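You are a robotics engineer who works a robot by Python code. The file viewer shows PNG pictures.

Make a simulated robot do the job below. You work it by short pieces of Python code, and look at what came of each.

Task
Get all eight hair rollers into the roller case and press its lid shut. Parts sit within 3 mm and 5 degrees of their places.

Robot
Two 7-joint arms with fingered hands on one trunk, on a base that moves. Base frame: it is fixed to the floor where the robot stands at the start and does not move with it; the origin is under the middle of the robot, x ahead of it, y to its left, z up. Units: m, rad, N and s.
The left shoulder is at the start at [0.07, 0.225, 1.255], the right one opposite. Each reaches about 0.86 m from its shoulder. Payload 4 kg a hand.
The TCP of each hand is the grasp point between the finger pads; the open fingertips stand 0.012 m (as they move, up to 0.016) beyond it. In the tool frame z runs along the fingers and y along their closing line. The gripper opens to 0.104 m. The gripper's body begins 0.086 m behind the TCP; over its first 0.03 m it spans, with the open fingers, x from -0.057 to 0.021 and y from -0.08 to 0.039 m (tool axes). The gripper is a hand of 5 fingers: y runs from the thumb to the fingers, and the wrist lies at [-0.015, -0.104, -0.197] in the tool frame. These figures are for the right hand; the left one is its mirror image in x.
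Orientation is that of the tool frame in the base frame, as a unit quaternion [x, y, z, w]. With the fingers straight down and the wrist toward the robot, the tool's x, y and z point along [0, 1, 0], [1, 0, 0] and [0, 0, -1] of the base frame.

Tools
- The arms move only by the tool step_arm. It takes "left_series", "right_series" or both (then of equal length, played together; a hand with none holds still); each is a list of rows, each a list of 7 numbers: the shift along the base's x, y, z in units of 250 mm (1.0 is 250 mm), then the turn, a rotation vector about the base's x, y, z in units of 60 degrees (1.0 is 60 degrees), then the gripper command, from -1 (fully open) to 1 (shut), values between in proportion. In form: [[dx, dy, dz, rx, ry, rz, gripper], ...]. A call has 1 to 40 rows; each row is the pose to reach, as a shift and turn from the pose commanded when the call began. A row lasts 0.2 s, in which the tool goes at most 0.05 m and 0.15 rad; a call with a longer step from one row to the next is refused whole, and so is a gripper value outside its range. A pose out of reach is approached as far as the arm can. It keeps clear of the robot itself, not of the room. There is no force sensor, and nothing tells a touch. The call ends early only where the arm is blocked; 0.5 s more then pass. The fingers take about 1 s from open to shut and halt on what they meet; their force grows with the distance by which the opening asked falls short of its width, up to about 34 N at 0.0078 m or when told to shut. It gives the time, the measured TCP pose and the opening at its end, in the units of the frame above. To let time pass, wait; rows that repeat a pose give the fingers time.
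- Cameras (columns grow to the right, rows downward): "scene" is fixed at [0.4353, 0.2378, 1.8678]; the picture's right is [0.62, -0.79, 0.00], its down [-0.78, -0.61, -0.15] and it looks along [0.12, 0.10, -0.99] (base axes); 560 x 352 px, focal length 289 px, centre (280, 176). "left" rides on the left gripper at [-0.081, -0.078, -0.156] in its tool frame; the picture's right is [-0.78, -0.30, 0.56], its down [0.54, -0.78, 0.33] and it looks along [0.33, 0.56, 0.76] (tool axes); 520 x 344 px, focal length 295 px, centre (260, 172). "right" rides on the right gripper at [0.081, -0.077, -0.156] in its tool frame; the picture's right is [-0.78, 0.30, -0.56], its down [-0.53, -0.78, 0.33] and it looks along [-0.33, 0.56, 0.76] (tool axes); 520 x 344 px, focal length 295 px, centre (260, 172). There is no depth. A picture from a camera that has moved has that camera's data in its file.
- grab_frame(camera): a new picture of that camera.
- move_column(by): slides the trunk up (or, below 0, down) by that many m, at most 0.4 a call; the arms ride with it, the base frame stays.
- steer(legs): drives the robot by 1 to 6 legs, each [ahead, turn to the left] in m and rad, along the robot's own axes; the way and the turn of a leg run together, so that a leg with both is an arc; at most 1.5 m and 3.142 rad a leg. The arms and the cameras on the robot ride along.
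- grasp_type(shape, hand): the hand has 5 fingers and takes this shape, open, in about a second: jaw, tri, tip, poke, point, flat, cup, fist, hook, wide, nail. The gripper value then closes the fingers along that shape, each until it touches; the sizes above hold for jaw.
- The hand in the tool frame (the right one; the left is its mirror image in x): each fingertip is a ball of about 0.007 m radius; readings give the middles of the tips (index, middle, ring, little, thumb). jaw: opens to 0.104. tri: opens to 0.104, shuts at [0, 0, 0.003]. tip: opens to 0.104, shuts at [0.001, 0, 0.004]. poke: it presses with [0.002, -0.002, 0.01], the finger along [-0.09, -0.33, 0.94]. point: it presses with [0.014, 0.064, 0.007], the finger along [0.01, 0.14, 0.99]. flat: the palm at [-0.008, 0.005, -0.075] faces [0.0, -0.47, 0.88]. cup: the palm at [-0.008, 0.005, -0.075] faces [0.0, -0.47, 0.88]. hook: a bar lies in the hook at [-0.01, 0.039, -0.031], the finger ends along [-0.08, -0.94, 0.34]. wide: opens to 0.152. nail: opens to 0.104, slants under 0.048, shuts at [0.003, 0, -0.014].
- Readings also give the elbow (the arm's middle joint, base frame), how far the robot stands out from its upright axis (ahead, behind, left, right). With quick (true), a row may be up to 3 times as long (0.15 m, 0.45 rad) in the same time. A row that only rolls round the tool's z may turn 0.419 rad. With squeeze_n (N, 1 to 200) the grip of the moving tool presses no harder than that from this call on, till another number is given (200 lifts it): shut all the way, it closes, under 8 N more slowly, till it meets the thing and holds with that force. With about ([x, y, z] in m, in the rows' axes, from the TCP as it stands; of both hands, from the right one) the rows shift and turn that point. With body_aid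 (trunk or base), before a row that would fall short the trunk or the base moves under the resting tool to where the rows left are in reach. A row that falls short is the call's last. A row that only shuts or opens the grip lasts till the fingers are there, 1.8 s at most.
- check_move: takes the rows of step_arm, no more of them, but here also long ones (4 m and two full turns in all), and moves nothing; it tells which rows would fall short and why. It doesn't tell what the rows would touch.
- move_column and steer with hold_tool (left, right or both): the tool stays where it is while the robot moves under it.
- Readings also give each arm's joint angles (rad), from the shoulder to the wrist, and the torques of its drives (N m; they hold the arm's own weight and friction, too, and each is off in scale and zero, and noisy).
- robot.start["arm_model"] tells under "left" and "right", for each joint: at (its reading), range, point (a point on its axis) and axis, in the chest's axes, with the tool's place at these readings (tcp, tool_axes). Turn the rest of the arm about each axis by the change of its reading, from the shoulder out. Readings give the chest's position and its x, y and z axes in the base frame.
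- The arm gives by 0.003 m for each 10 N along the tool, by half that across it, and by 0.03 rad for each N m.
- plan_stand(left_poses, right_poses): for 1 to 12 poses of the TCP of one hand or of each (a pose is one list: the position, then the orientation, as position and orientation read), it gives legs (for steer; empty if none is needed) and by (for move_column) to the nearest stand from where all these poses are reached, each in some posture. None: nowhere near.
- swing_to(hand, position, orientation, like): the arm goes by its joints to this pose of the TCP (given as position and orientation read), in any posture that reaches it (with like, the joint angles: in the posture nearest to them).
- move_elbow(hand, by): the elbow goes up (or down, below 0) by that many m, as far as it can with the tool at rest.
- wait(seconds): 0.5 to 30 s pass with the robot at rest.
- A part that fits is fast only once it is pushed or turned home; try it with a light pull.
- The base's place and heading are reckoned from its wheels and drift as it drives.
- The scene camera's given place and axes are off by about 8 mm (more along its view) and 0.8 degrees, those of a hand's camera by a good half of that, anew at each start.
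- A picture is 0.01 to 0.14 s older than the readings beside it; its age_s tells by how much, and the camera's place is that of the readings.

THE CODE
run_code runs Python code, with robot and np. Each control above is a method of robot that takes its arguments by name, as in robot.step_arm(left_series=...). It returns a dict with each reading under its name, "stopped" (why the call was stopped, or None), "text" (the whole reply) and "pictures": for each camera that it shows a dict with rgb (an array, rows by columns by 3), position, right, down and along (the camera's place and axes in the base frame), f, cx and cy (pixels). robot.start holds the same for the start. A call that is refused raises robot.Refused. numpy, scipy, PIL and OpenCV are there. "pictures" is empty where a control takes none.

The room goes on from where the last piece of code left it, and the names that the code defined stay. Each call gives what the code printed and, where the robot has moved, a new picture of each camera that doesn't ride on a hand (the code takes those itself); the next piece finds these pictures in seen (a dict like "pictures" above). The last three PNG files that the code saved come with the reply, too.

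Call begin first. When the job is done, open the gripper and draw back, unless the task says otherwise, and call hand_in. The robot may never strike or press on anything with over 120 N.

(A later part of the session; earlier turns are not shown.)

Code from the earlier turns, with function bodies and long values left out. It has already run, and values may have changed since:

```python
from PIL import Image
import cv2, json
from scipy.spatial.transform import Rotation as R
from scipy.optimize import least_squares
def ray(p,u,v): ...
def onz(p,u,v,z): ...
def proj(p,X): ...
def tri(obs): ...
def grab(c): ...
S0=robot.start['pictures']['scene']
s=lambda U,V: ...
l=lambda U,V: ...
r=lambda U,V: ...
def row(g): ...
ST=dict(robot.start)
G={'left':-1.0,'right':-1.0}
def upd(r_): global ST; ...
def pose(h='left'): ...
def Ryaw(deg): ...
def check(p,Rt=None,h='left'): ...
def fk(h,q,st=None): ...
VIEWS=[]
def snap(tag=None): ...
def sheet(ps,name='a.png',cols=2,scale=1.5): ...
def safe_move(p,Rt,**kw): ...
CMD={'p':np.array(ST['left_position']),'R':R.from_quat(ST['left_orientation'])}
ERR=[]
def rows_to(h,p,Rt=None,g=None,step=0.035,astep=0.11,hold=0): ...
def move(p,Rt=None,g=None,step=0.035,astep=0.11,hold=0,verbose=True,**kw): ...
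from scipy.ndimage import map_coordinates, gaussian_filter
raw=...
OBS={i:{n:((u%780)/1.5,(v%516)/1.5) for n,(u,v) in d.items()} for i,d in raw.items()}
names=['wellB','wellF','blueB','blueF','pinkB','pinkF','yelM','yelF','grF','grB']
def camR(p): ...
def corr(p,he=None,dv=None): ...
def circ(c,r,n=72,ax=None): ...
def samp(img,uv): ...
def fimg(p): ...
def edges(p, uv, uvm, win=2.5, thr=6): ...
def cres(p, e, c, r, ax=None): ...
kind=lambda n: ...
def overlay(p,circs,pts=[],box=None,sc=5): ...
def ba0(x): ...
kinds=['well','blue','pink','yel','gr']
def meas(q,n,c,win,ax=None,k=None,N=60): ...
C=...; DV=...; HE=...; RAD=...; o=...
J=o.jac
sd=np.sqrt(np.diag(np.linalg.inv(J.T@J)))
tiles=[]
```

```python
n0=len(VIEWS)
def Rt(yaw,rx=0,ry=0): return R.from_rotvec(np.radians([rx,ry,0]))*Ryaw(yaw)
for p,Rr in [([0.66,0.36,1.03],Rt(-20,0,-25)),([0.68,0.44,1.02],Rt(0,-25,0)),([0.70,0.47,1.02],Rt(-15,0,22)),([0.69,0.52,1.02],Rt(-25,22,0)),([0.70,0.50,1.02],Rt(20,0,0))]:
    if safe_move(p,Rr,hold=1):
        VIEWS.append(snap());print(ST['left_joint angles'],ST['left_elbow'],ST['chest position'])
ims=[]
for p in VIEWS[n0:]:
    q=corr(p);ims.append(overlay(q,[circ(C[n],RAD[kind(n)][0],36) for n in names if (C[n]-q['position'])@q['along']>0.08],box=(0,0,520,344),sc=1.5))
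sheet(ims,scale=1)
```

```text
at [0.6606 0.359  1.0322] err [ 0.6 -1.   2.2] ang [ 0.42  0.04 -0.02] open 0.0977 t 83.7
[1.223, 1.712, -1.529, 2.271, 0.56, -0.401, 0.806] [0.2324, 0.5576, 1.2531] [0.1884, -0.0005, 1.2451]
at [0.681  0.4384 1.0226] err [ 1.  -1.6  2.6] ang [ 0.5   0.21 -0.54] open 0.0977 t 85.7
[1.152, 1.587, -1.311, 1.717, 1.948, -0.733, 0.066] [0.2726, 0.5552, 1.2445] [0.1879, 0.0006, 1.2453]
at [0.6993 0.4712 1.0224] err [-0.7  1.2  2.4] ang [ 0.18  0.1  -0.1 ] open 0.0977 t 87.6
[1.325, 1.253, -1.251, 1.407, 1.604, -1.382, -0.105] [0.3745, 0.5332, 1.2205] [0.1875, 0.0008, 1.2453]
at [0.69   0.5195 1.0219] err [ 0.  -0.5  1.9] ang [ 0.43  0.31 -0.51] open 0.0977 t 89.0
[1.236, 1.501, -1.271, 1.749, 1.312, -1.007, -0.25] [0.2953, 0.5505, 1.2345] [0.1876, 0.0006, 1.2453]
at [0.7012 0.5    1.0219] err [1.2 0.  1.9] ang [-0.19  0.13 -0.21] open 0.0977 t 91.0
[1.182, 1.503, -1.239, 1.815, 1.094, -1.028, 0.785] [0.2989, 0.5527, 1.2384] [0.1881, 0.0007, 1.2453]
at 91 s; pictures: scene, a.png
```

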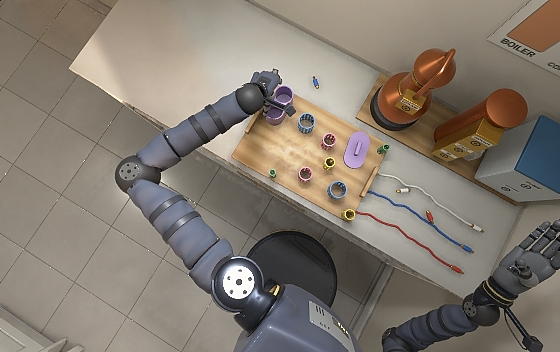

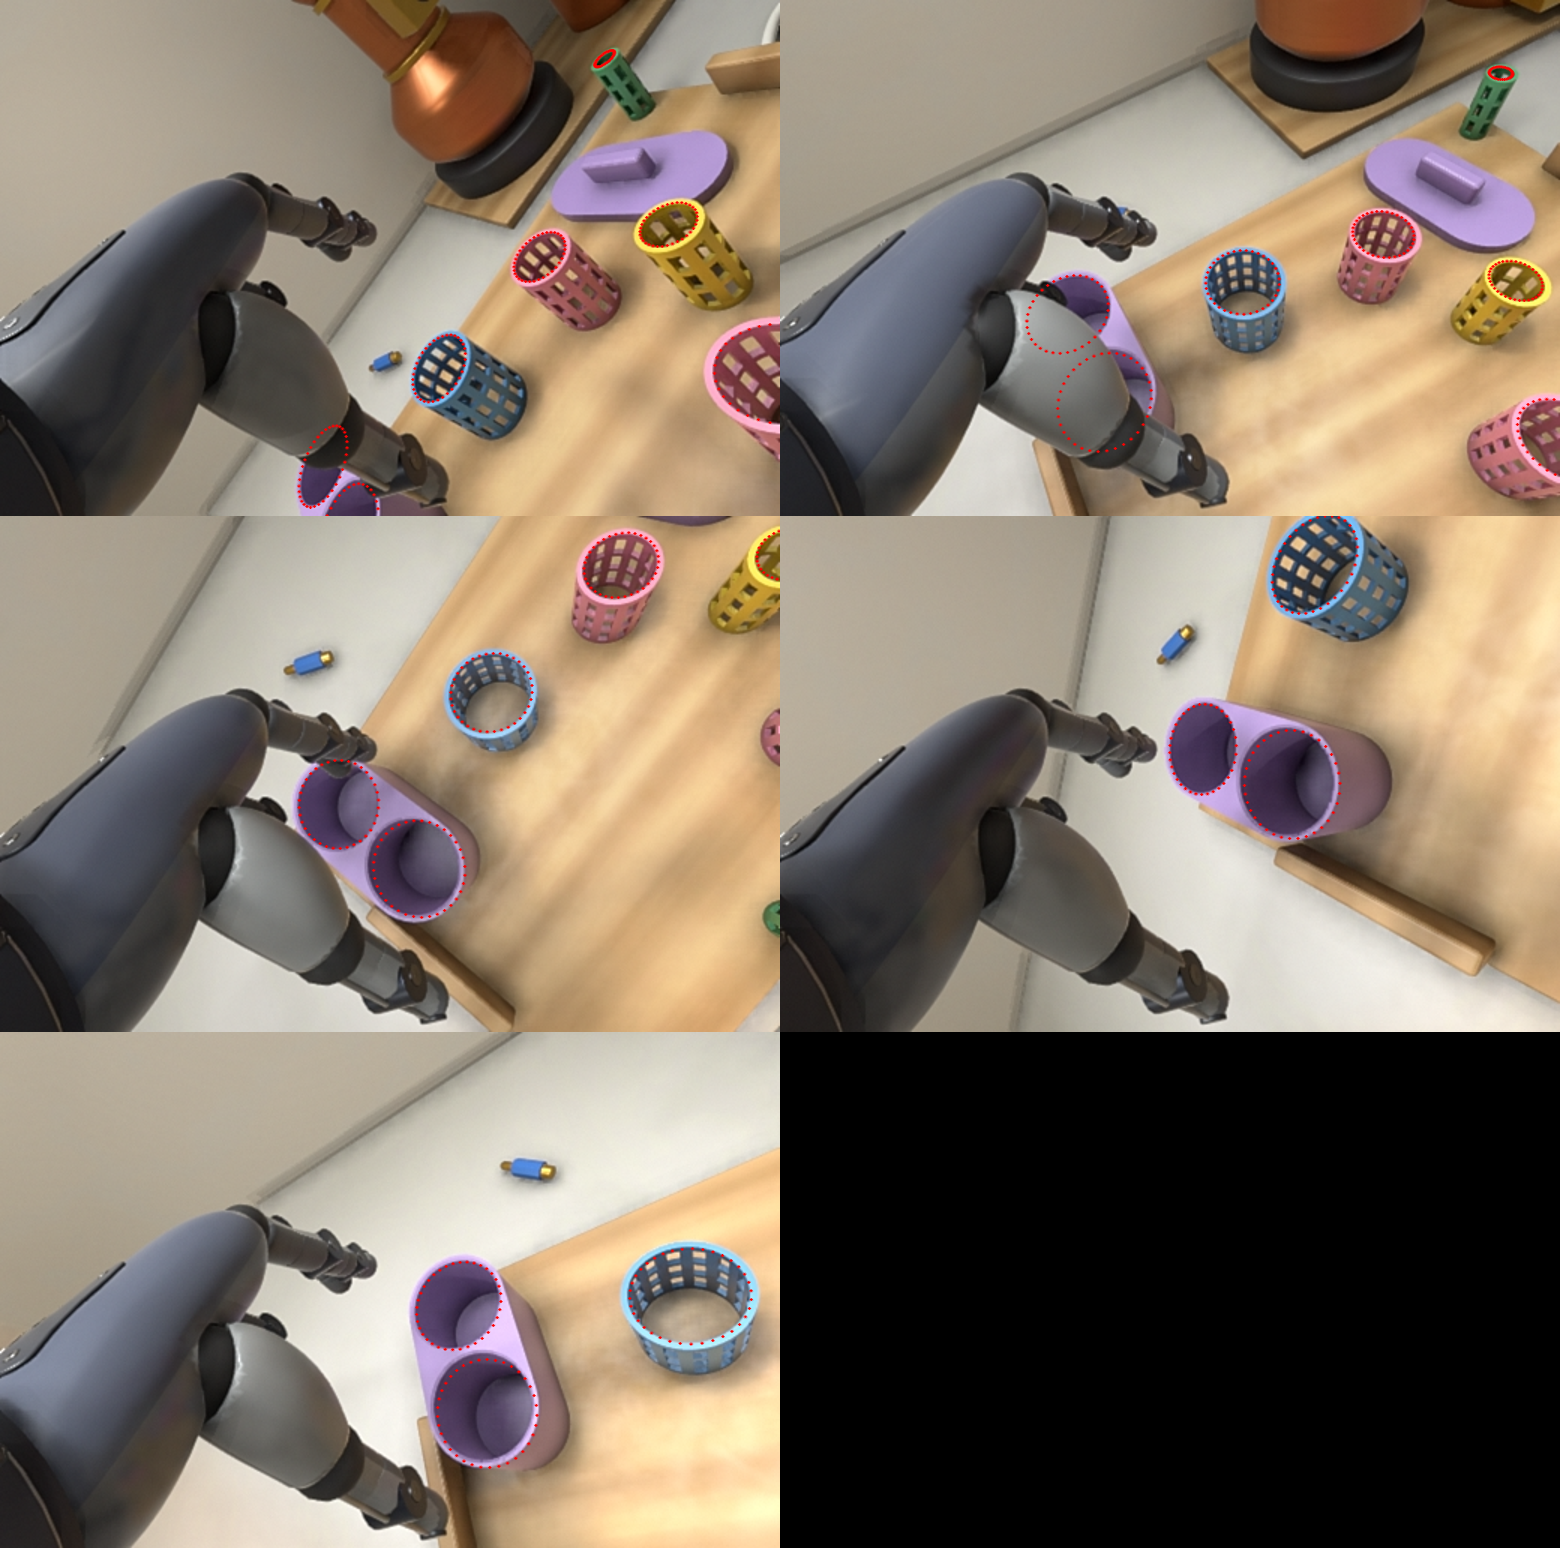

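```python
OBS[12]={n:None for n in ['blueB','pinkB','yelM','grB']}
OBS[13]={n:None for n in ['blueB','pinkB','yelM','grB']}
OBS[14]={n:None for n in ['blueB','pinkB','wellF','wellB']}
OBS[15]={n:None for n in ['blueB','wellF','wellB']}
OBS[16]={n:None for n in ['blueB','wellF','wellB']}
NV=len(VIEWS);DV=np.vstack([DV,np.zeros((NV-len(DV),6))])
def search2d(q,c,ri,ro,rng=0.004,st=0.0005,ax=None,well=False):
    # brute-force xy search for a bright ring
    img=fimg(q).sum(-1,keepdims=True).repeat(3,-1);best=None
    dd=np.array([[a,b,0] for a in np.arange(-rng,rng+1e-6,st) for b in np.arange(-rng,rng+1e-6,st)])
    def val(r):
        P=circ(c,r,48,ax)[None]+dd[:,None];return samp(img,proj(q,P.reshape(-1,3)))[:,0].reshape(len(dd),-1)
    if well: sc=np.clip(val(ri+0.0012)-val(ri-0.0012),-50,200).mean(1)
    else:
        m=val((ri+ro)/2);sc=np.clip(m-val(ri-0.0012),-50,150).mean(1)+0.5*np.clip(m-val(ro+0.0012),-50,150).mean(1)
    return c+dd[np.argmax(sc)]
RAD['well']=np.array([0.0305,0.033])
for it,win in enumerate([1.8,1.8,1.5]):
    E={}
    for i in OBS:
        fimg(VIEWS[i]);q=corr(VIEWS[i],HE,DV[i])
        for n in OBS[i]:
            c=C[n]
            if it<2: c=search2d(q,c,*RAD[kind(n)],well=n[:4]=='well')
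            E[i,n]=meas(q,n,c,win)
    k0=6+6*NV
    def unpack(x):
        P=x[k0:k0+20].reshape(-1,2);zz=x[k0+20:k0+25];rr=x[k0+25:].reshape(5,2)
        return x[:6],x[6:k0].reshape(NV,6),{n:np.r_[P[j],zz[kinds.index(kind(n))]] for j,n in enumerate(names)},dict(zip(kinds,rr))
    def ba1(x):
        he,dv,CC,rr=unpack(x);res=[he[:3]/0.005,he[3:]/0.008,(dv[:,:3]/0.0007).ravel(),(dv[:,3:]/0.002).ravel(),[(rr['well'][1]-rr['well'][0]-0.0025)/0.001]]
        for i in OBS:
            q=corr(VIEWS[i],he,dv[i])
            for n in OBS[i]:
                for e,r in zip(E[i,n],rr[kind(n)]):
                    if len(e):
                        d=cres(q,e,CC[n],r);res.append(np.sign(d)*np.sqrt(np.log1p((d/0.7)**2))*0.7/(2.0 if n[:4]=='well' else 1.0))
        return np.concatenate(res)
    x0=np.r_[HE,DV.ravel(),np.array([C[n][:2] for n in names]).ravel(),[C[k+'F'][2] for k in kinds],np.array([RAD[k] for k in kinds]).ravel()]
    o=least_squares(ba1,x0,x_scale=0.001,max_nfev=20)
    HE,DV,C,RAD=unpack(o.x);print(it,np.round(HE,4),o.cost,len(o.fun))
for n in names: print(n,np.round(C[n],4))
print({k:np.round(v*1000,2) for k,v in RAD.items()});print(np.round(DV*1000,1))
J=o.jac;sd=np.sqrt(np.diag(np.linalg.inv(J.T@J)));print(np.round(sd[:6]*1000,2),np.round(sd[k0:]*1000,2))
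tiles=[]
for i in OBS:
    q=corr(VIEWS[i],HE,DV[i])
    for n in OBS[i]:
        if n[:4] in('well','blue'): tiles.append(overlay(q,[circ(C[n],r,36) for r in RAD[kind(n)]]))
sheet(tiles,cols=6,scale=0.9)
print(np.round(np.mean(ERR,0),2),np.round(np.std(ERR,0),2))
```

```text
0 [ 0.006   0.0015 -0.0062  0.0087  0.0029 -0.0028] 106.73936389755117 5490
1 [ 0.0061  0.0016 -0.0062  0.0088  0.0028 -0.0028] 107.91542959980403 5562
2 [ 0.0061  0.0016 -0.0062  0.0088  0.0028 -0.0028] 100.50031503553946 5533
wellB [0.7602 0.499  0.9382]
wellF [0.6957 0.4887 0.9382]
blueB [0.7377 0.3791 0.9329]
blueF [0.617  0.1517 0.9329]
pinkB [0.7333 0.2781 0.9329]
pinkF [0.5908 0.2691 0.9329]
yelM [0.6721 0.2293 0.9329]
yelF [0.5748 0.0731 0.9329]
grF [0.5245 0.3577 0.9329]
grB [0.8322 0.1131 0.9329]
{'well': array([29.44, 31.94]), 'blue': array([24.76, 28.18]), 'pink': array([19.2 , 22.65]), 'yel': array([13.71, 17.1 ]), 'gr': array([ 8.12, 11.61])}
[[-0.1 -0.1  0.1 -0.2 -0.  -0. ]
 [ 0.8 -1.2  0.  -0.6 -0.2 -0.1]
 [-0.4  0.4  0.1  0.2  0.2  0.1]
 [ 0.4  0.3  0.2 -0.  -0.2  0.1]
 [ 0.2  0.3  0.5 -0.3 -0.5 -0.2]
 [ 0.4  0.6 -0.7  0.7 -0.   1.3]
 [ 0.3  0.   0.5 -0.7 -0.9 -0.3]
 [-0.3 -0.5 -1.1  0.6  1.3 -0.8]
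 [-0.5 -0.8  0.4 -0.5  0.1 -0.9]
 [-0.1  0.2 -0.4  0.   0.2  0.4]
 [-0.1 -0.   0.  -0.2  0.3 -0.7]
 [ 0.3  1.   0.   0.5 -0.2  0.6]
 [-0.5  0.1  1.  -0.1 -0.8  0.7]
 [ 0.6  0.6  0.2 -0.1 -0.7  0.3]
 [-0.1 -1.  -0.3 -0.5  0.3 -0.2]
 [-0.4  0.8  0.3  0.4  0.1 -0.2]
 [-0.4 -0.7 -1.  -0.1  0.5  0.2]]
[0.74 0.68 0.81 1.58 1.44 1.37] [0.67 0.62 0.58 0.56 0.62 0.58 0.64 0.65 0.69 0.62 0.57 0.55 0.65 0.6
 0.71 0.75 0.52 0.52 1.03 0.87 1.07 0.97 0.98 0.98 1.11 0.11 1.01 0.06
 0.06 0.05 0.06 0.05 0.05 0.06 0.06]
[ 0.35 -0.52  2.04  0.23  0.06 -0.2 ] [0.82 0.8  0.51 0.19 0.2  0.18]
at 91 s; pictures: a.png
```

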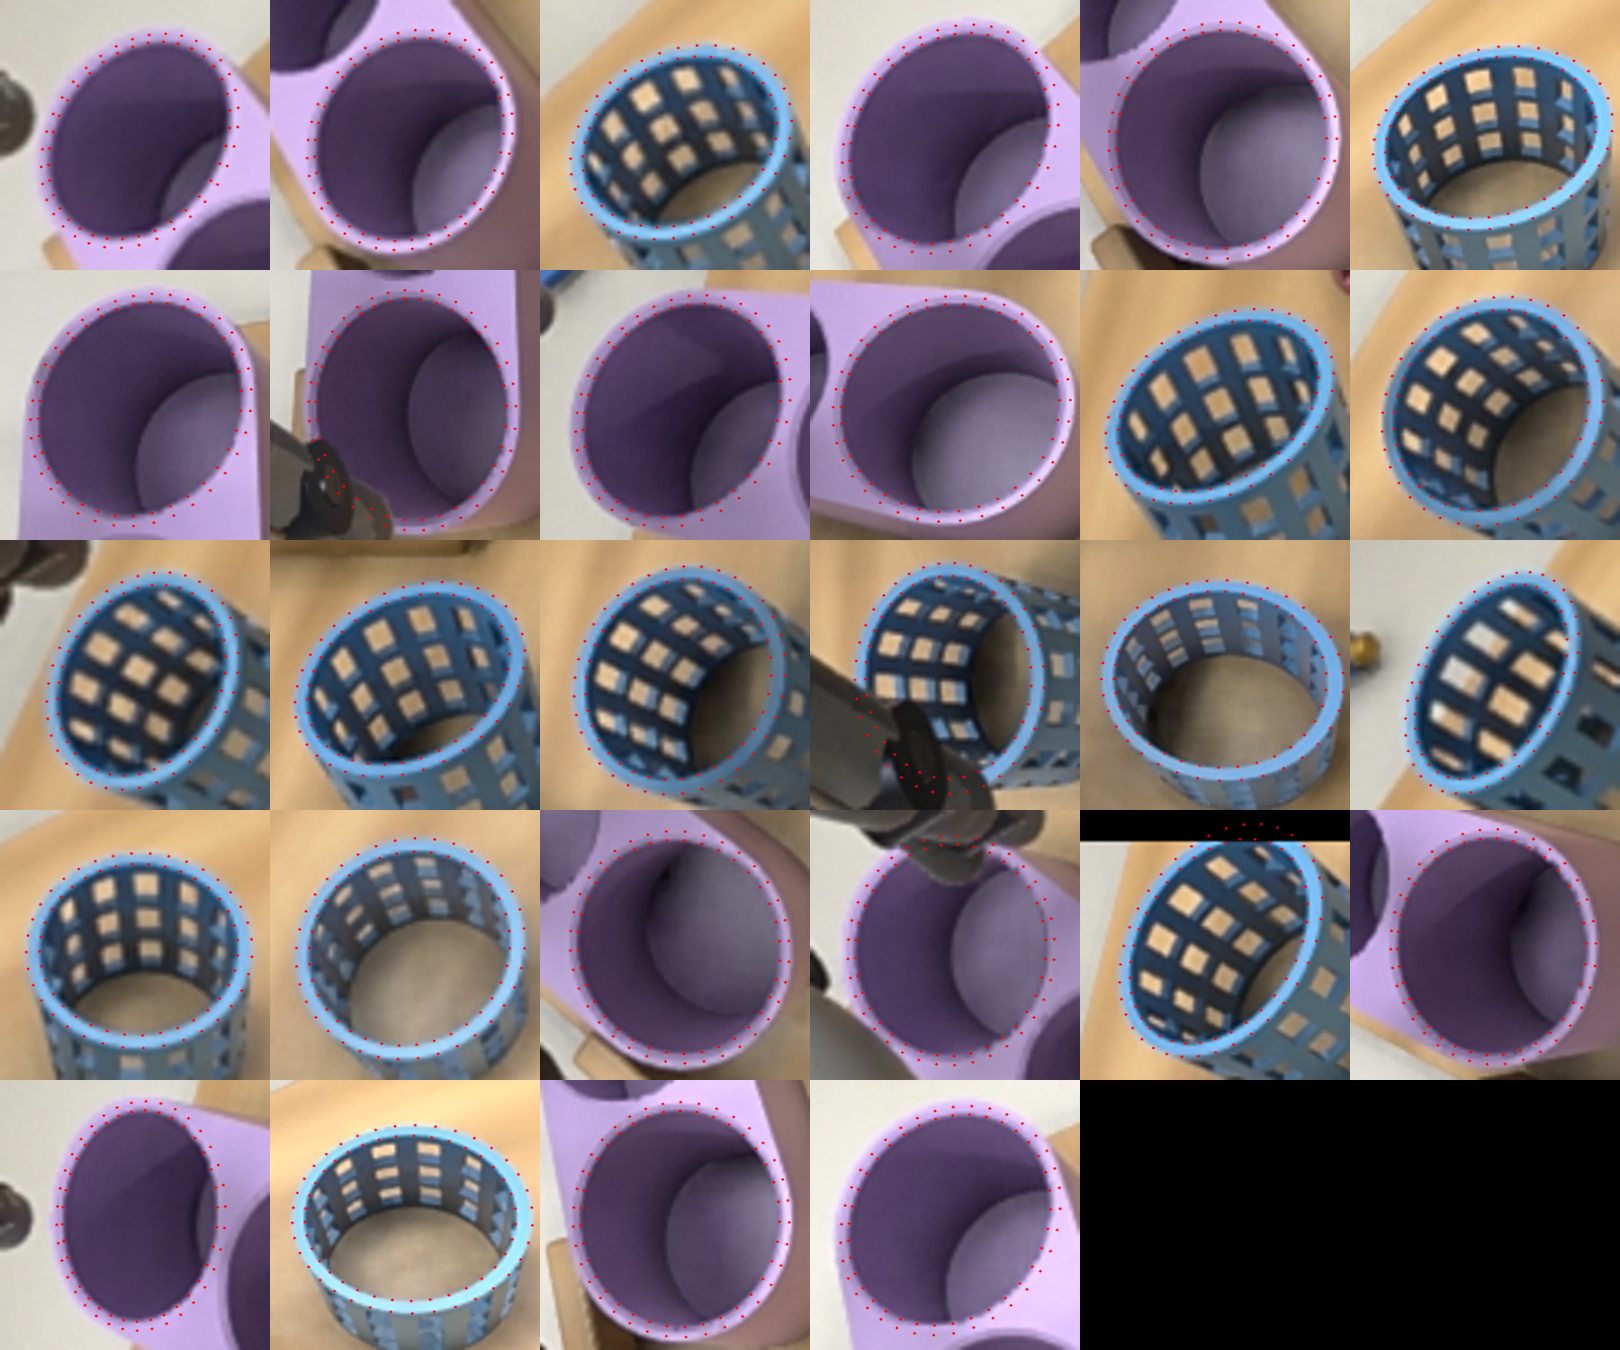

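```python
cm=[([0.56,0.40,1.02],Rt(-20)),([0.60,0.30,1.01],Rt(-30)),([0.60,0.18,1.01],Rt(-40)),([0.60,0.12,1.01],Rt(-60)),([0.70,0.22,1.0],Rt(-40)),([0.78,0.19,1.0],Rt(-45)),([0.66,0.36,1.03],Rt(-20,0,-25)),([0.68,0.44,1.02],Rt(0,-25,0)),([0.70,0.47,1.02],Rt(-15,0,22)),([0.69,0.52,1.02],Rt(-25,22,0)),([0.70,0.50,1.02],Rt(20,0,0))]
off=np.mean([R.from_quat(p['quat']).inv().apply(p['position']-p['tcp']) for p in VIEWS],0)
Roff=R.concatenate([R.from_quat(p['quat']).inv()*camR(p) for p in VIEWS]).mean()
print(off,Roff.as_rotvec())
A=[]
for i,(p,Rr) in enumerate(cm,6):
    v=VIEWS[i];out=[]
    for dv in (None,DV[i]):
        q=corr(v,np.zeros(6),dv);Rtool=camR(q)*Roff.inv();t=q['position']-Rtool.apply(off)
        out+=[(t-p)*1000,np.degrees((Rtool*Rr.inv()).as_rotvec())]
    A.append(np.concatenate(out));print(np.round(A[-1],2))
print(np.round(np.mean(A,0),2),np.round(np.std(A,0),2))
ims=[]
for i,n,box in [(1,'blueB',(385,65,495,185)),(6,'pinkF',(335,70,445,190)),(3,'wellF',(300,140,420,260))]:
    q=corr(VIEWS[i],HE,DV[i]);r=0.028 if n[0]=='b' else 0.0225 if n[0]=='p' else 0.03
    zz=[0.8729,0.8679] if n[0]!='w' else [0.876,0.871]
    ims.append(overlay(q,[circ(np.r_[C[n][:2],z],r,60) for z in zz],box=(box[0],box[1],box[0]+120,box[1]+120),sc=5))
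sheet(ims,cols=3,scale=1)
im=[]
for i,box in [(11,(255,185,415,295)),(4,(360,0,520,110)),(12,(350,60,510,170)),(13,(370,75,530,185))]:
    im.append(np.array(Image.fromarray(VIEWS[i]['rgb']).crop(box).resize((800,550),Image.BICUBIC)))
sheet(im,'b.png',2,1)
```

```text
[-0.08020792 -0.07784835 -0.15539754] [-0.6736305  -0.67229813 -2.50669839]
[-0.31 -0.37  1.09  0.21  0.05 -0.04 -0.03 -0.32  1.64  0.17 -0.   -0.06]
[-0.81 -0.24  2.5   0.29  0.14 -0.08 -1.15 -0.76  1.36  0.32  0.21 -0.13]
[ 1.34 -0.15  1.46  0.31 -0.1   0.1   0.84 -0.99  1.9   0.29 -0.09  0.05]
[-0.13 -1.23  2.18  0.14 -0.39 -0.37 -0.27 -0.99  1.77  0.15 -0.38 -0.35]
[ 0.32 -0.39  1.71  0.18  0.17  0.07  0.19 -0.42  1.75  0.17  0.18  0.03]
[ 0.21 -1.42  1.77  0.29  0.28 -0.25  0.54 -0.44  1.79  0.32  0.27 -0.22]
[ 1.03 -1.34  0.31  0.37  0.1  -0.19  0.53 -1.28  1.35  0.36  0.05 -0.15]
[ 0.04 -0.59  1.25  0.4   0.12 -0.47  0.67 -0.01  1.46  0.39  0.08 -0.45]
[ 0.43  1.69  2.85  0.26 -0.04 -0.25  0.31  0.71  2.6   0.23 -0.02 -0.26]
[ 0.62 -0.67  1.16  0.4   0.29 -0.43  0.21  0.08  1.45  0.43  0.29 -0.44]
[ 1.41  1.23  3.19 -0.02  0.1  -0.25  1.02  0.57  2.16 -0.03  0.13 -0.24]
[ 0.38 -0.32  1.77  0.26  0.06 -0.2   0.26 -0.35  1.75  0.25  0.07 -0.2 ] [0.66 0.94 0.81 0.12 0.18 0.18 0.57 0.61 0.36 0.13 0.18 0.16]
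at 91 s; pictures: a.png, b.png
```

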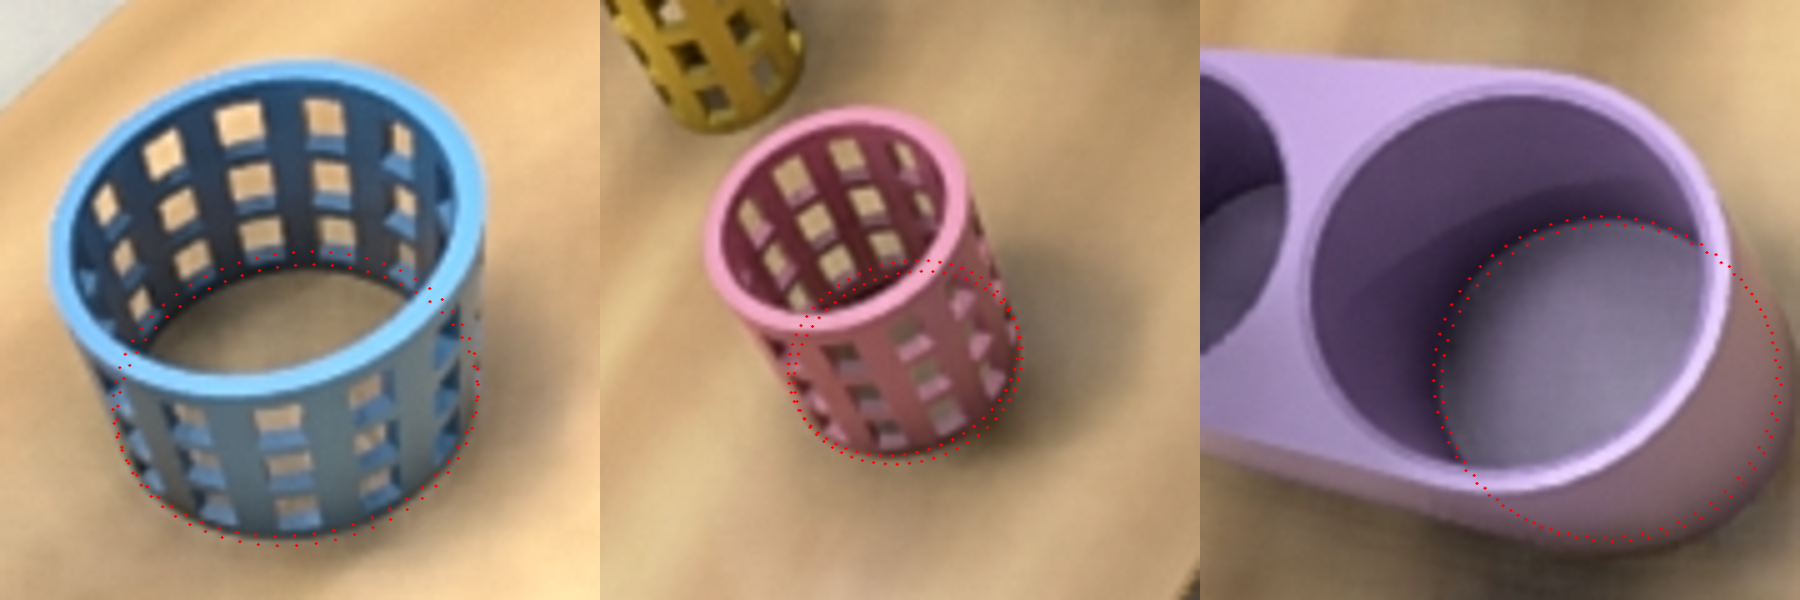

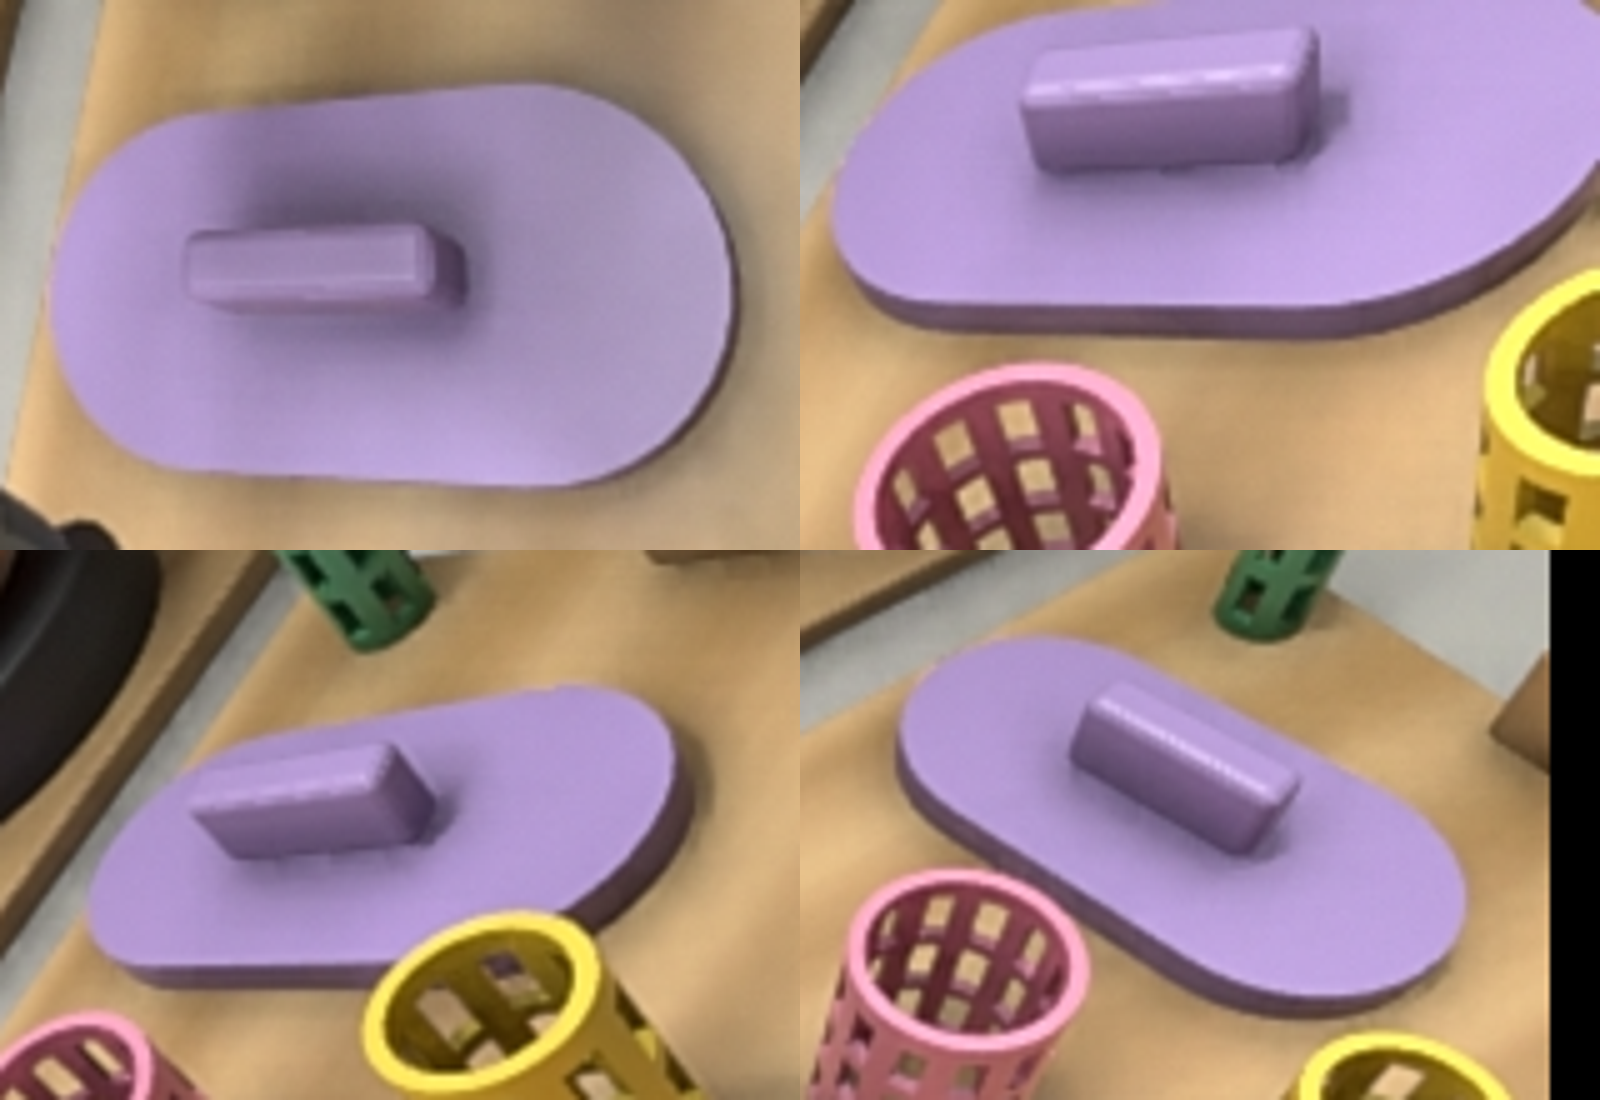

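```python
CMD['p']=CMD['p']+np.array([0.0003,-0.0004,0.0018]);CMD['R']=R.from_rotvec(np.radians([0.25,0.07,-0.2]))*CMD['R'];ERR=[]
RO=dict(blue=0.028,pink=0.0225,yel=0.017,gr=0.0115);H=0.06;ZT=0.9329
gof=lambda w:float(np.clip((0.0515-w)/0.0525,-1,1))
def cam(p):
    return corr(p)
def fit_ring(q,c,k,rng=0.003,free_z=False):
    c=search2d(q,np.array(c),*RAD[k],rng=rng,well=k=='well')
    for win in (1.8,1.5):
        ee=meas(q,None,c,win,k=k,N=90)
        def f(x):
            cc=np.r_[x[:2],x[2] if free_z else c[2]];return np.concatenate([cres(q,e,cc,r) for e,r in zip(ee,RAD[k]) if len(e)])
        o=least_squares(f,c[:3 if free_z else 2],loss='cauchy',f_scale=0.4,x_scale=0.001)
        c=np.r_[o.x[:2],o.x[2] if free_z else c[2]]
    return c,len(o.fun),float(np.median(abs(o.fun)))
def grip(w=None,g=None,**kw):
    g=gof(w) if g is None else g
    r_=upd(robot.step_arm(left_series=[row(g)]*2,**kw));G['left']=g
    print('open',r_['left_opening'],'tips',[r_['left_fingertips'][i] for i in (0,1,4)]);return r_
n='blueB';yaw=-15
safe_move([*C[n][:2],1.0],Ryaw(yaw),g=gof(0.076))
move([*C[n][:2],0.955],Ryaw(yaw),step=0.02,hold=1)
p=snap();q=cam(p);c,nn,e=fit_ring(q,C[n],'blue');print(c,(c-C[n])*1000,nn,e,ST['left_fingertips'])
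def tipsW():
    return CMD['p']+CMD['R'].apply(np.array(ST['left_fingertips'])[[0,1,4]])
Image.fromarray(overlay(q,[circ(c,r) for r in RAD['blue']]+[tipsW()],box=(130,84,430,344),sc=4)).save('a.png')
```

```text
at [0.7388 0.3786 1.0007] err [ 1.1 -0.5  0.7] ang [ 0.    0.   -0.27] open 0.076 t 94.6
at [0.7375 0.3798 0.9557] err [-0.2  0.7  0.7] ang [ 0.    0.   -0.11] open 0.0766 t 95.9
[0.73789723 0.38901679 0.93285566] [0.1610023  9.91799555 0.        ] 6 0.11276342720560416 [[-0.0078, 0.0439, 0.0038], [0.0086, 0.0453, 0.0043], [0.0251, -0.0067, -0.0545], [0.0356, -0.0077, -0.0624], [0.0005, -0.0462, 0.0035]]
at 96 s; pictures: scene, a.png
```

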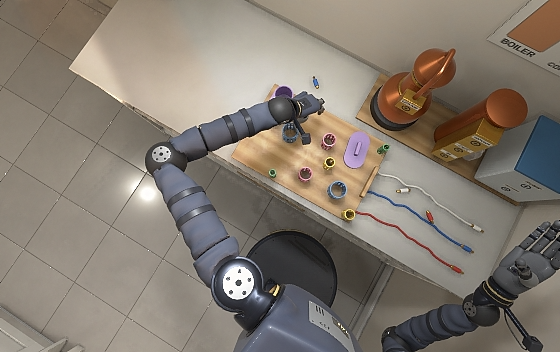

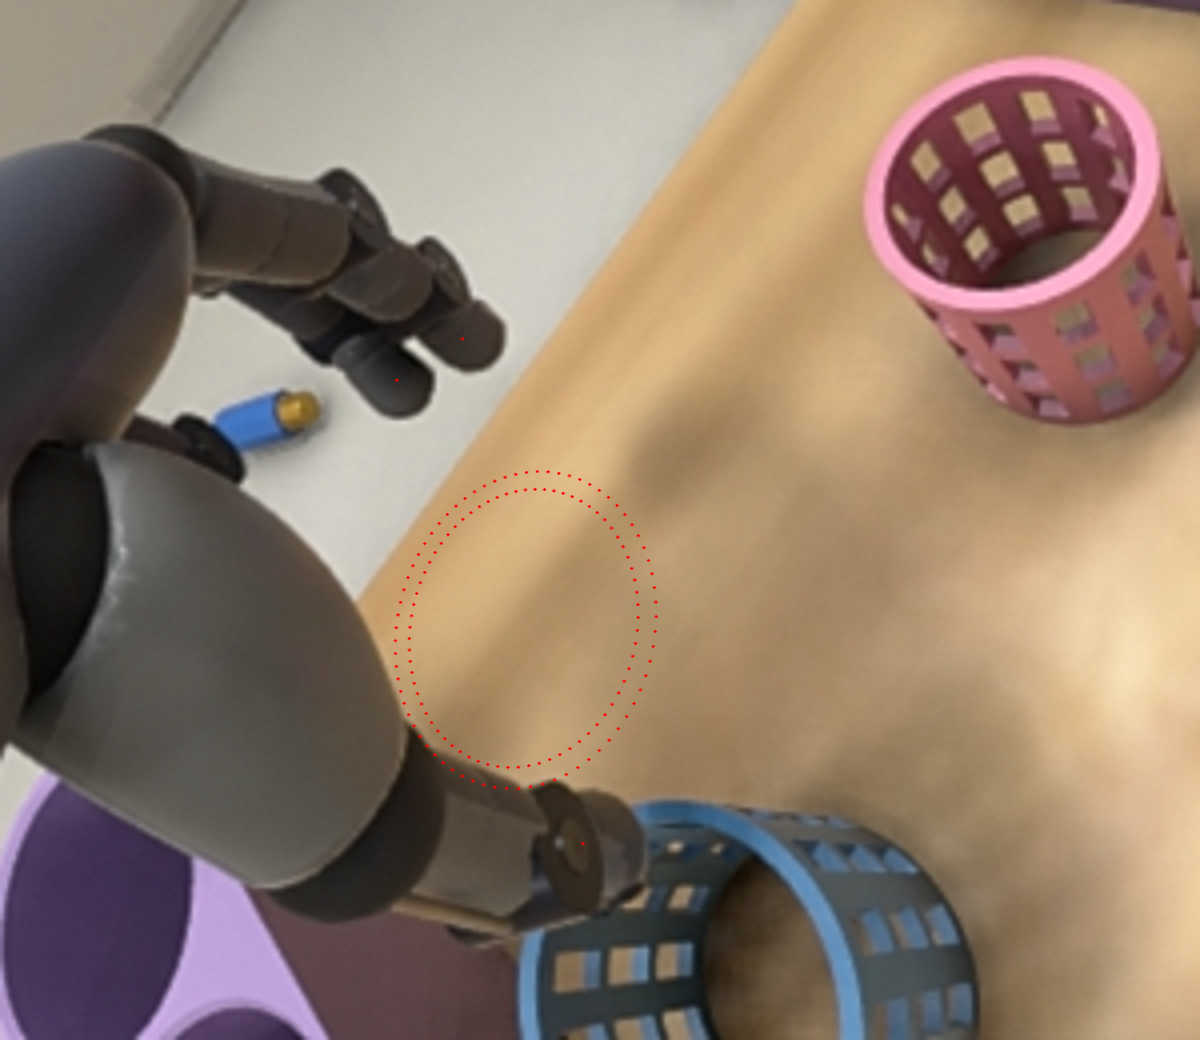

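```python
Sx=seen['scene']
move([*CMD['p'][:2],1.02],Ryaw(yaw),step=0.02)
move([0.65,0.43,1.03],Ryaw(-15),hold=1)
p=snap();q=cam(p)
Image.fromarray(overlay(q,[circ(C[n],RAD[kind(n)][0],36) for n in names if (C[n]-q['position'])@q['along']>0.08],box=(0,0,520,344),sc=2.5)).save('a.png')
S1=grab('scene')
sheet([np.array(Image.fromarray(s_['rgb']).crop((220,60,420,240))) for s_ in (S0,Sx,S1)],'b.png',3,3)
```

```text
at [0.7376 0.3792 1.0199] err [-0.1  0.1 -0.1] ang [ 0.    0.   -0.11] open 0.0766 t 97.2
at [0.6495 0.43   1.0294] err [-0.5  0.  -0.6] ang [ 0.    0.   -0.11] open 0.0767 t 98.5
at 98 s; pictures: scene, a.png, b.png
```

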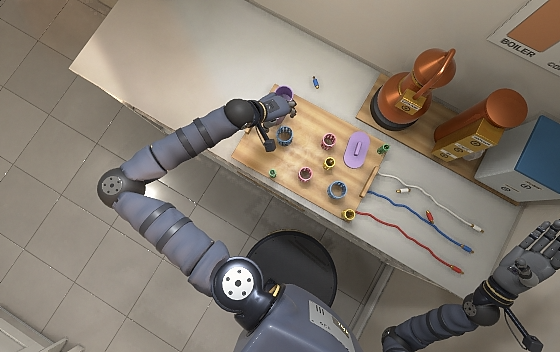

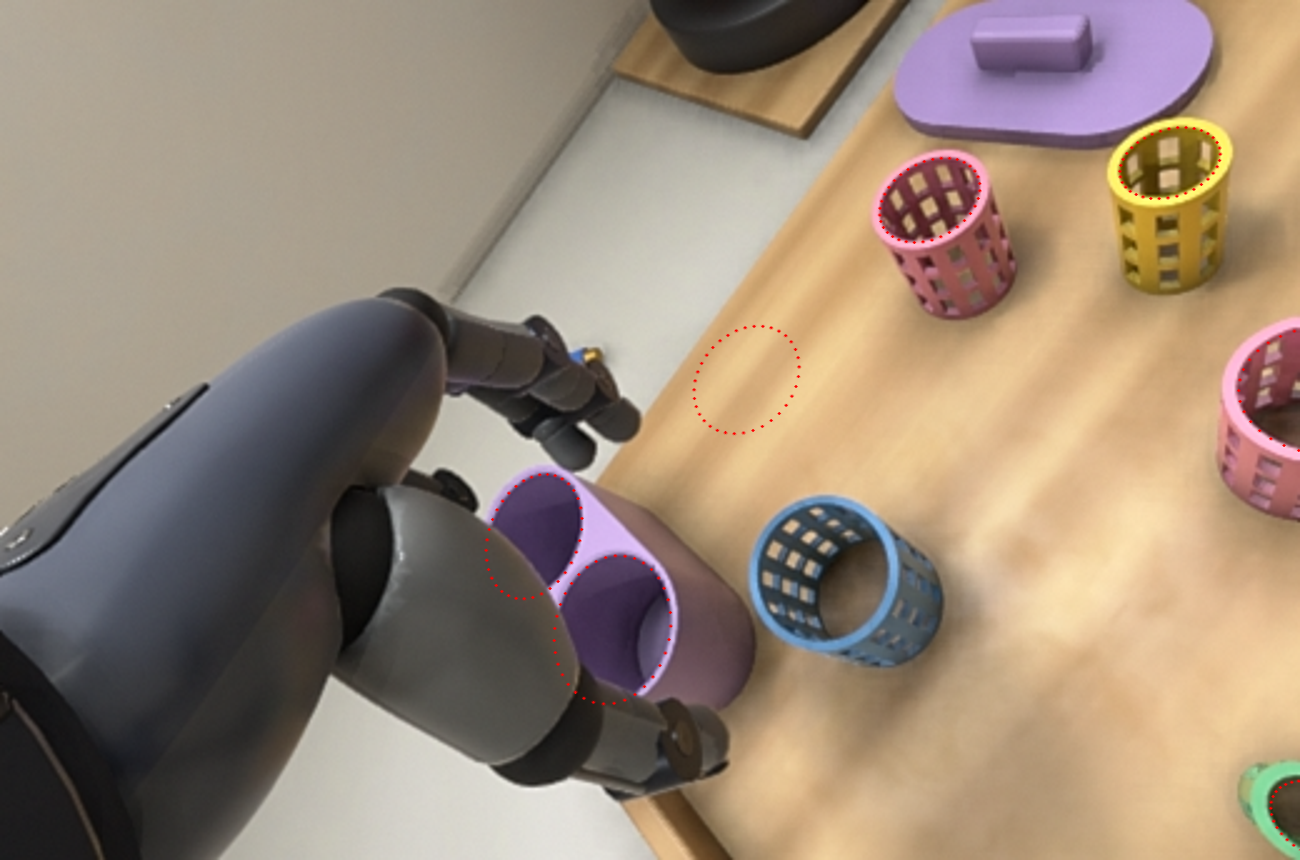

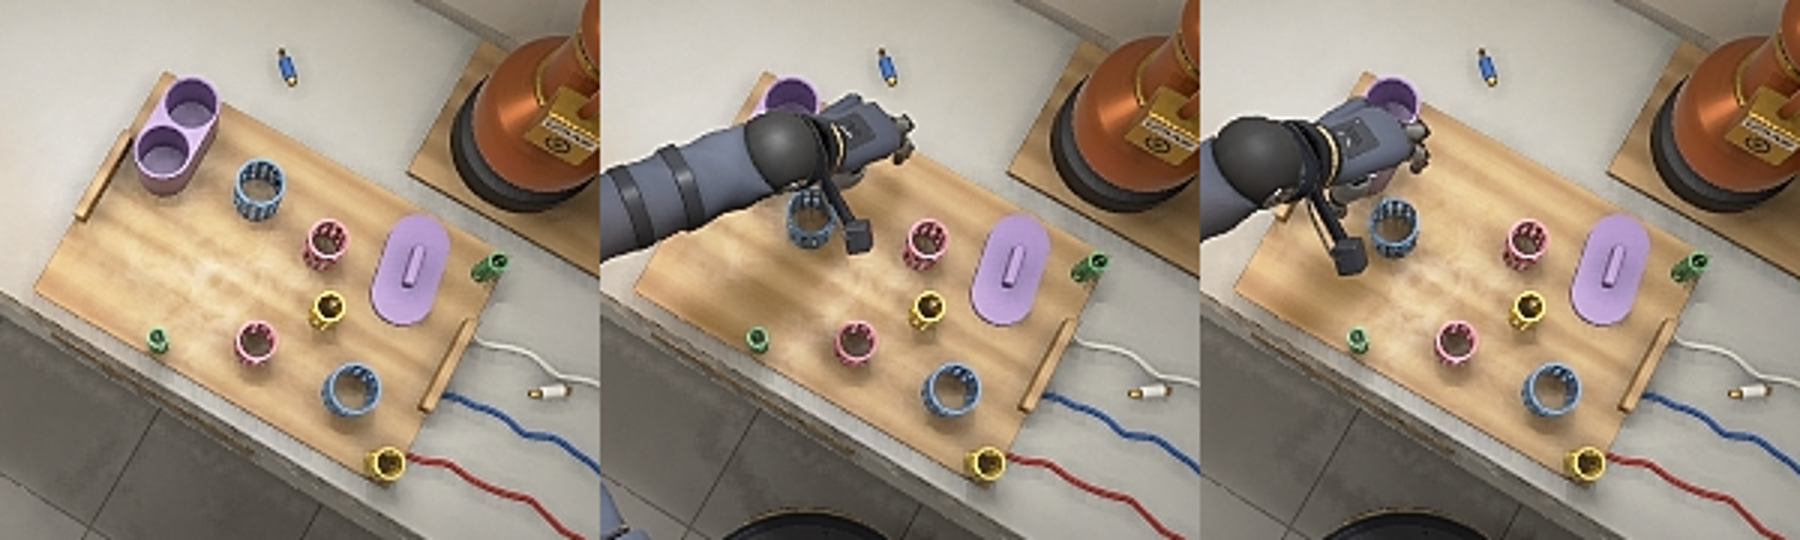

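```python
c0=onz(q,826/2.5,574/2.5,ZT);c,nn,e=fit_ring(q,c0,'blue');print(c,nn,e)
upd(robot.wait(seconds=1.5));p=snap();q=cam(p);c,nn,e=fit_ring(q,c,'blue');print(c,nn,e)
C['blueB']=c
def look(n,box=(150,104,410,344),sc=4,name='a.png'):
    p=snap();q=cam(p);c,nn,e=fit_ring(q,C[n],kind(n));print(n,np.round(c,4),'d',np.round((c-C[n])*1000,1),nn,round(e,2))
    Image.fromarray(overlay(q,[circ(c,r) for r in RAD[kind(n)]]+[tipsW()],box=box,sc=sc)).save(name)
    return c,(nn>80 and e<0.35 and np.linalg.norm(c-C[n])<0.0035)
n='blueB';yaw=-15
safe_move([*C[n][:2],1.0],Ryaw(yaw))
move([*C[n][:2],0.955],Ryaw(yaw),step=0.02,hold=1)
c,ok=look(n)
```

```text
[0.65372784 0.40863313 0.9329    ] 180 0.12175928463608368
[0.65371301 0.40852274 0.9329    ] 180 0.1590407296030074
at [0.6538 0.4087 1.001 ] err [0.1 0.2 1. ] ang [ 0.    0.   -0.11] open 0.0767 t 100.8
at [0.6542 0.4083 0.954 ] err [ 0.5 -0.2 -1. ] ang [ 0.    0.   -0.11] open 0.0767 t 101.8
blueB [0.6536 0.4084 0.9329] d [-0.1 -0.2  0. ] 165 0.09
at 102 s; pictures: scene, a.png
```

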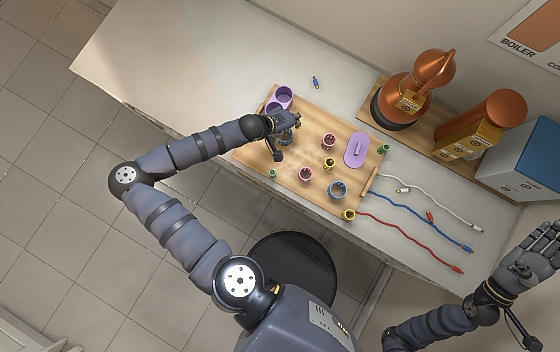

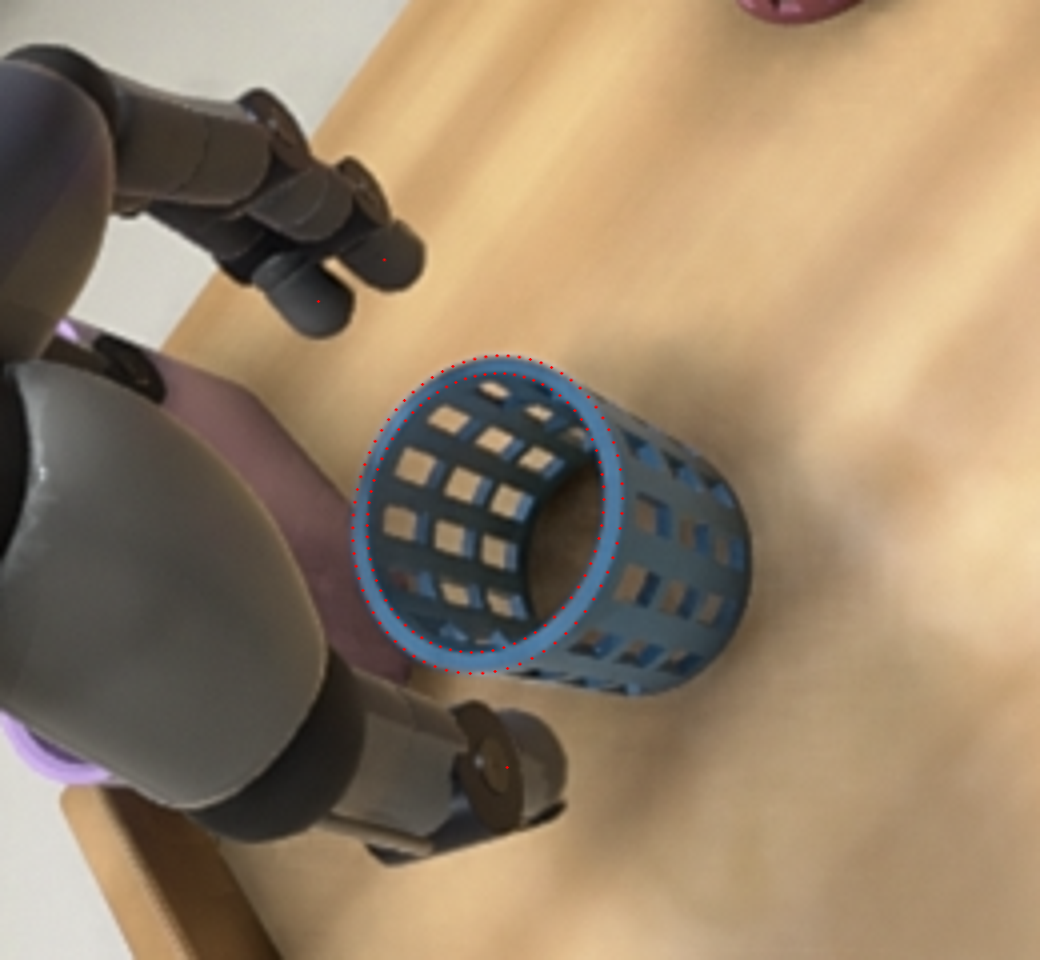

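```python
def cyl_edges(q,c,ax,r,win=2.0,Hh=0.06):
    # near-side bottom edge of a cylinder whose top centre is c
    img=fimg(q);a=ax.apply([0,0,1]);cb=c-a*Hh;P=circ(cb,r,90,ax);nrm=(P-cb)/r
    v=q['position']-P;vis=(nrm*v).sum(1)/np.linalg.norm(v,axis=1)>0.03
    uv=proj(q,P);um=proj(q,P+a*0.004)
    t=np.roll(uv,-1,0)-np.roll(uv,1,0);nn=np.c_[t[:,1],-t[:,0]];nn/=np.linalg.norm(nn,axis=1)[:,None];nn*=np.sign(((uv-proj(q,cb))*nn).sum(1))[:,None]
    s=np.arange(-win-1,win+1.01,0.25);pr=samp(img,uv[:,None]+nn[:,None]*s[None,:,None])
    g=np.linalg.norm(pr[:,4:]-pr[:,:-4],axis=-1);ss=s[2:-2];out=[]
    for i in np.where(vis)[0]:
        k=np.argmax(g[i])
        if k<2 or k>len(ss)-3 or g[i,k]<10: continue
        w=np.clip(g[i]-0.6*g[i,k],0,None)*(abs(ss-ss[k])<1.3);out.append(uv[i]+nn[i]*(w@ss/w.sum()))
    return np.array(out).reshape(-1,2)
def fit_held(q,c,k,tilt=(0,0),rng=0.003):
    x=np.r_[search2d(q,np.array(c),*RAD[k],rng=rng),tilt]
    AX=lambda x:R.from_rotvec([x[3],x[4],0])
    for win,wb in ((2.0,3.5),(1.6,2.5),(1.5,1.8)):
        ee=meas(q,None,x[:3],win,ax=AX(x),k=k,N=90);eb=cyl_edges(q,x[:3],AX(x),RO[k],wb)
        def f(x):
            A=AX(x);res=[cres(q,e,x[:3],r,A) for e,r in zip(ee,RAD[k]) if len(e)]
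            if len(eb): res.append(cres(q,eb,x[:3]-A.apply([0,0,H]),RO[k],A))
            res.append([(x[2]-c[2])/0.001]);res.append(x[3:]/0.1)
            return np.concatenate(res)
        o=least_squares(f,x,loss='cauchy',f_scale=0.4,x_scale=[.001]*3+[.02]*2);x=o.x
    return x[:3],AX(x),(len(ee[0]),len(ee[1]),len(eb),round(float(np.median(abs(o.fun))),2)),[*ee,eb]
def toolpose(p):
    # tool pose as the camera reading has it
    Rtool=camR(p)*Roff.inv();return p['position']-Rtool.apply(off),Rtool
def held(k,dz=0.0024,name='a.png',extra=[],box=(170,124,390,344),sc=5):
    p=snap();q=cam(p);t,Rtool=toolpose(p)
    c,ax,info,ee=fit_held(q,t+np.array([0,0,dz]),k)
    a=ax.apply([0,0,1]);top=Rtool.inv().apply(c-t);bot=Rtool.inv().apply(c-a*H-t)
    print('held top',np.round(top*1000,1),'bot',np.round(bot*1000,1),'tilt',np.round(np.degrees(ax.as_rotvec()),1),info)
    Image.fromarray(overlay(q,[circ(c,r,48,ax) for r in RAD[k]]+[circ(c-a*H,RO[k],48,ax)]+extra,[ee[2]],box=box,sc=sc)).save(name)
    return p,top,bot
ZG=0.9305
move([*c[:2],ZG],Ryaw(yaw),step=0.012,hold=1)
held('blue',name='a.png')
grip(g=1.0,squeeze_n=6)
held('blue',name='b.png')
move([*c[:2],ZG+0.02],Ryaw(yaw),step=0.008,hold=1)
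_=held('blue',name='c.png');print(ST['left_opening'],ST['left_fingertips'])
```

```text
at [0.6545 0.4083 0.9304] err [ 0.9 -0.1 -0.1] ang [ 0.    0.   -0.11] open 0.0767 t 102.8
held top [ 0.2 -1.2 -2.5] bot [-0.1 -1.6 57.5] tilt [-0.3  0.3  0. ] (61, 59, 37, 0.14)
open 0.0507 tips [[-0.0081, 0.0307, 0.004], [0.0088, 0.0329, 0.0038], [0.0007, -0.0343, 0.0023]]
held top [ 0.4 -1.8 -2.8] bot [-0.2 -1.8 57.2] tilt [-0.6  0.1  0. ] (59, 53, 37, 0.17)
at [0.6546 0.4089 0.9517] err [1.  0.5 1.2] ang [ 0.    0.   -0.11] open 0.0492 t 105.5
held top [-0.2 -2.2 -3.4] bot [-1.  -2.1 56.6] tilt [-0.9  0.2  0. ] (63, 49, 35, 0.25)
0.0492 [[-0.009, 0.0303, 0.0045], [0.0095, 0.0312, 0.0027], [0.0251, -0.0063, -0.0635], [0.0363, -0.0072, -0.0686], [-0.0011, -0.0347, 0.0027]]
at 106 s; pictures: scene, a.png, b.png, c.png
```

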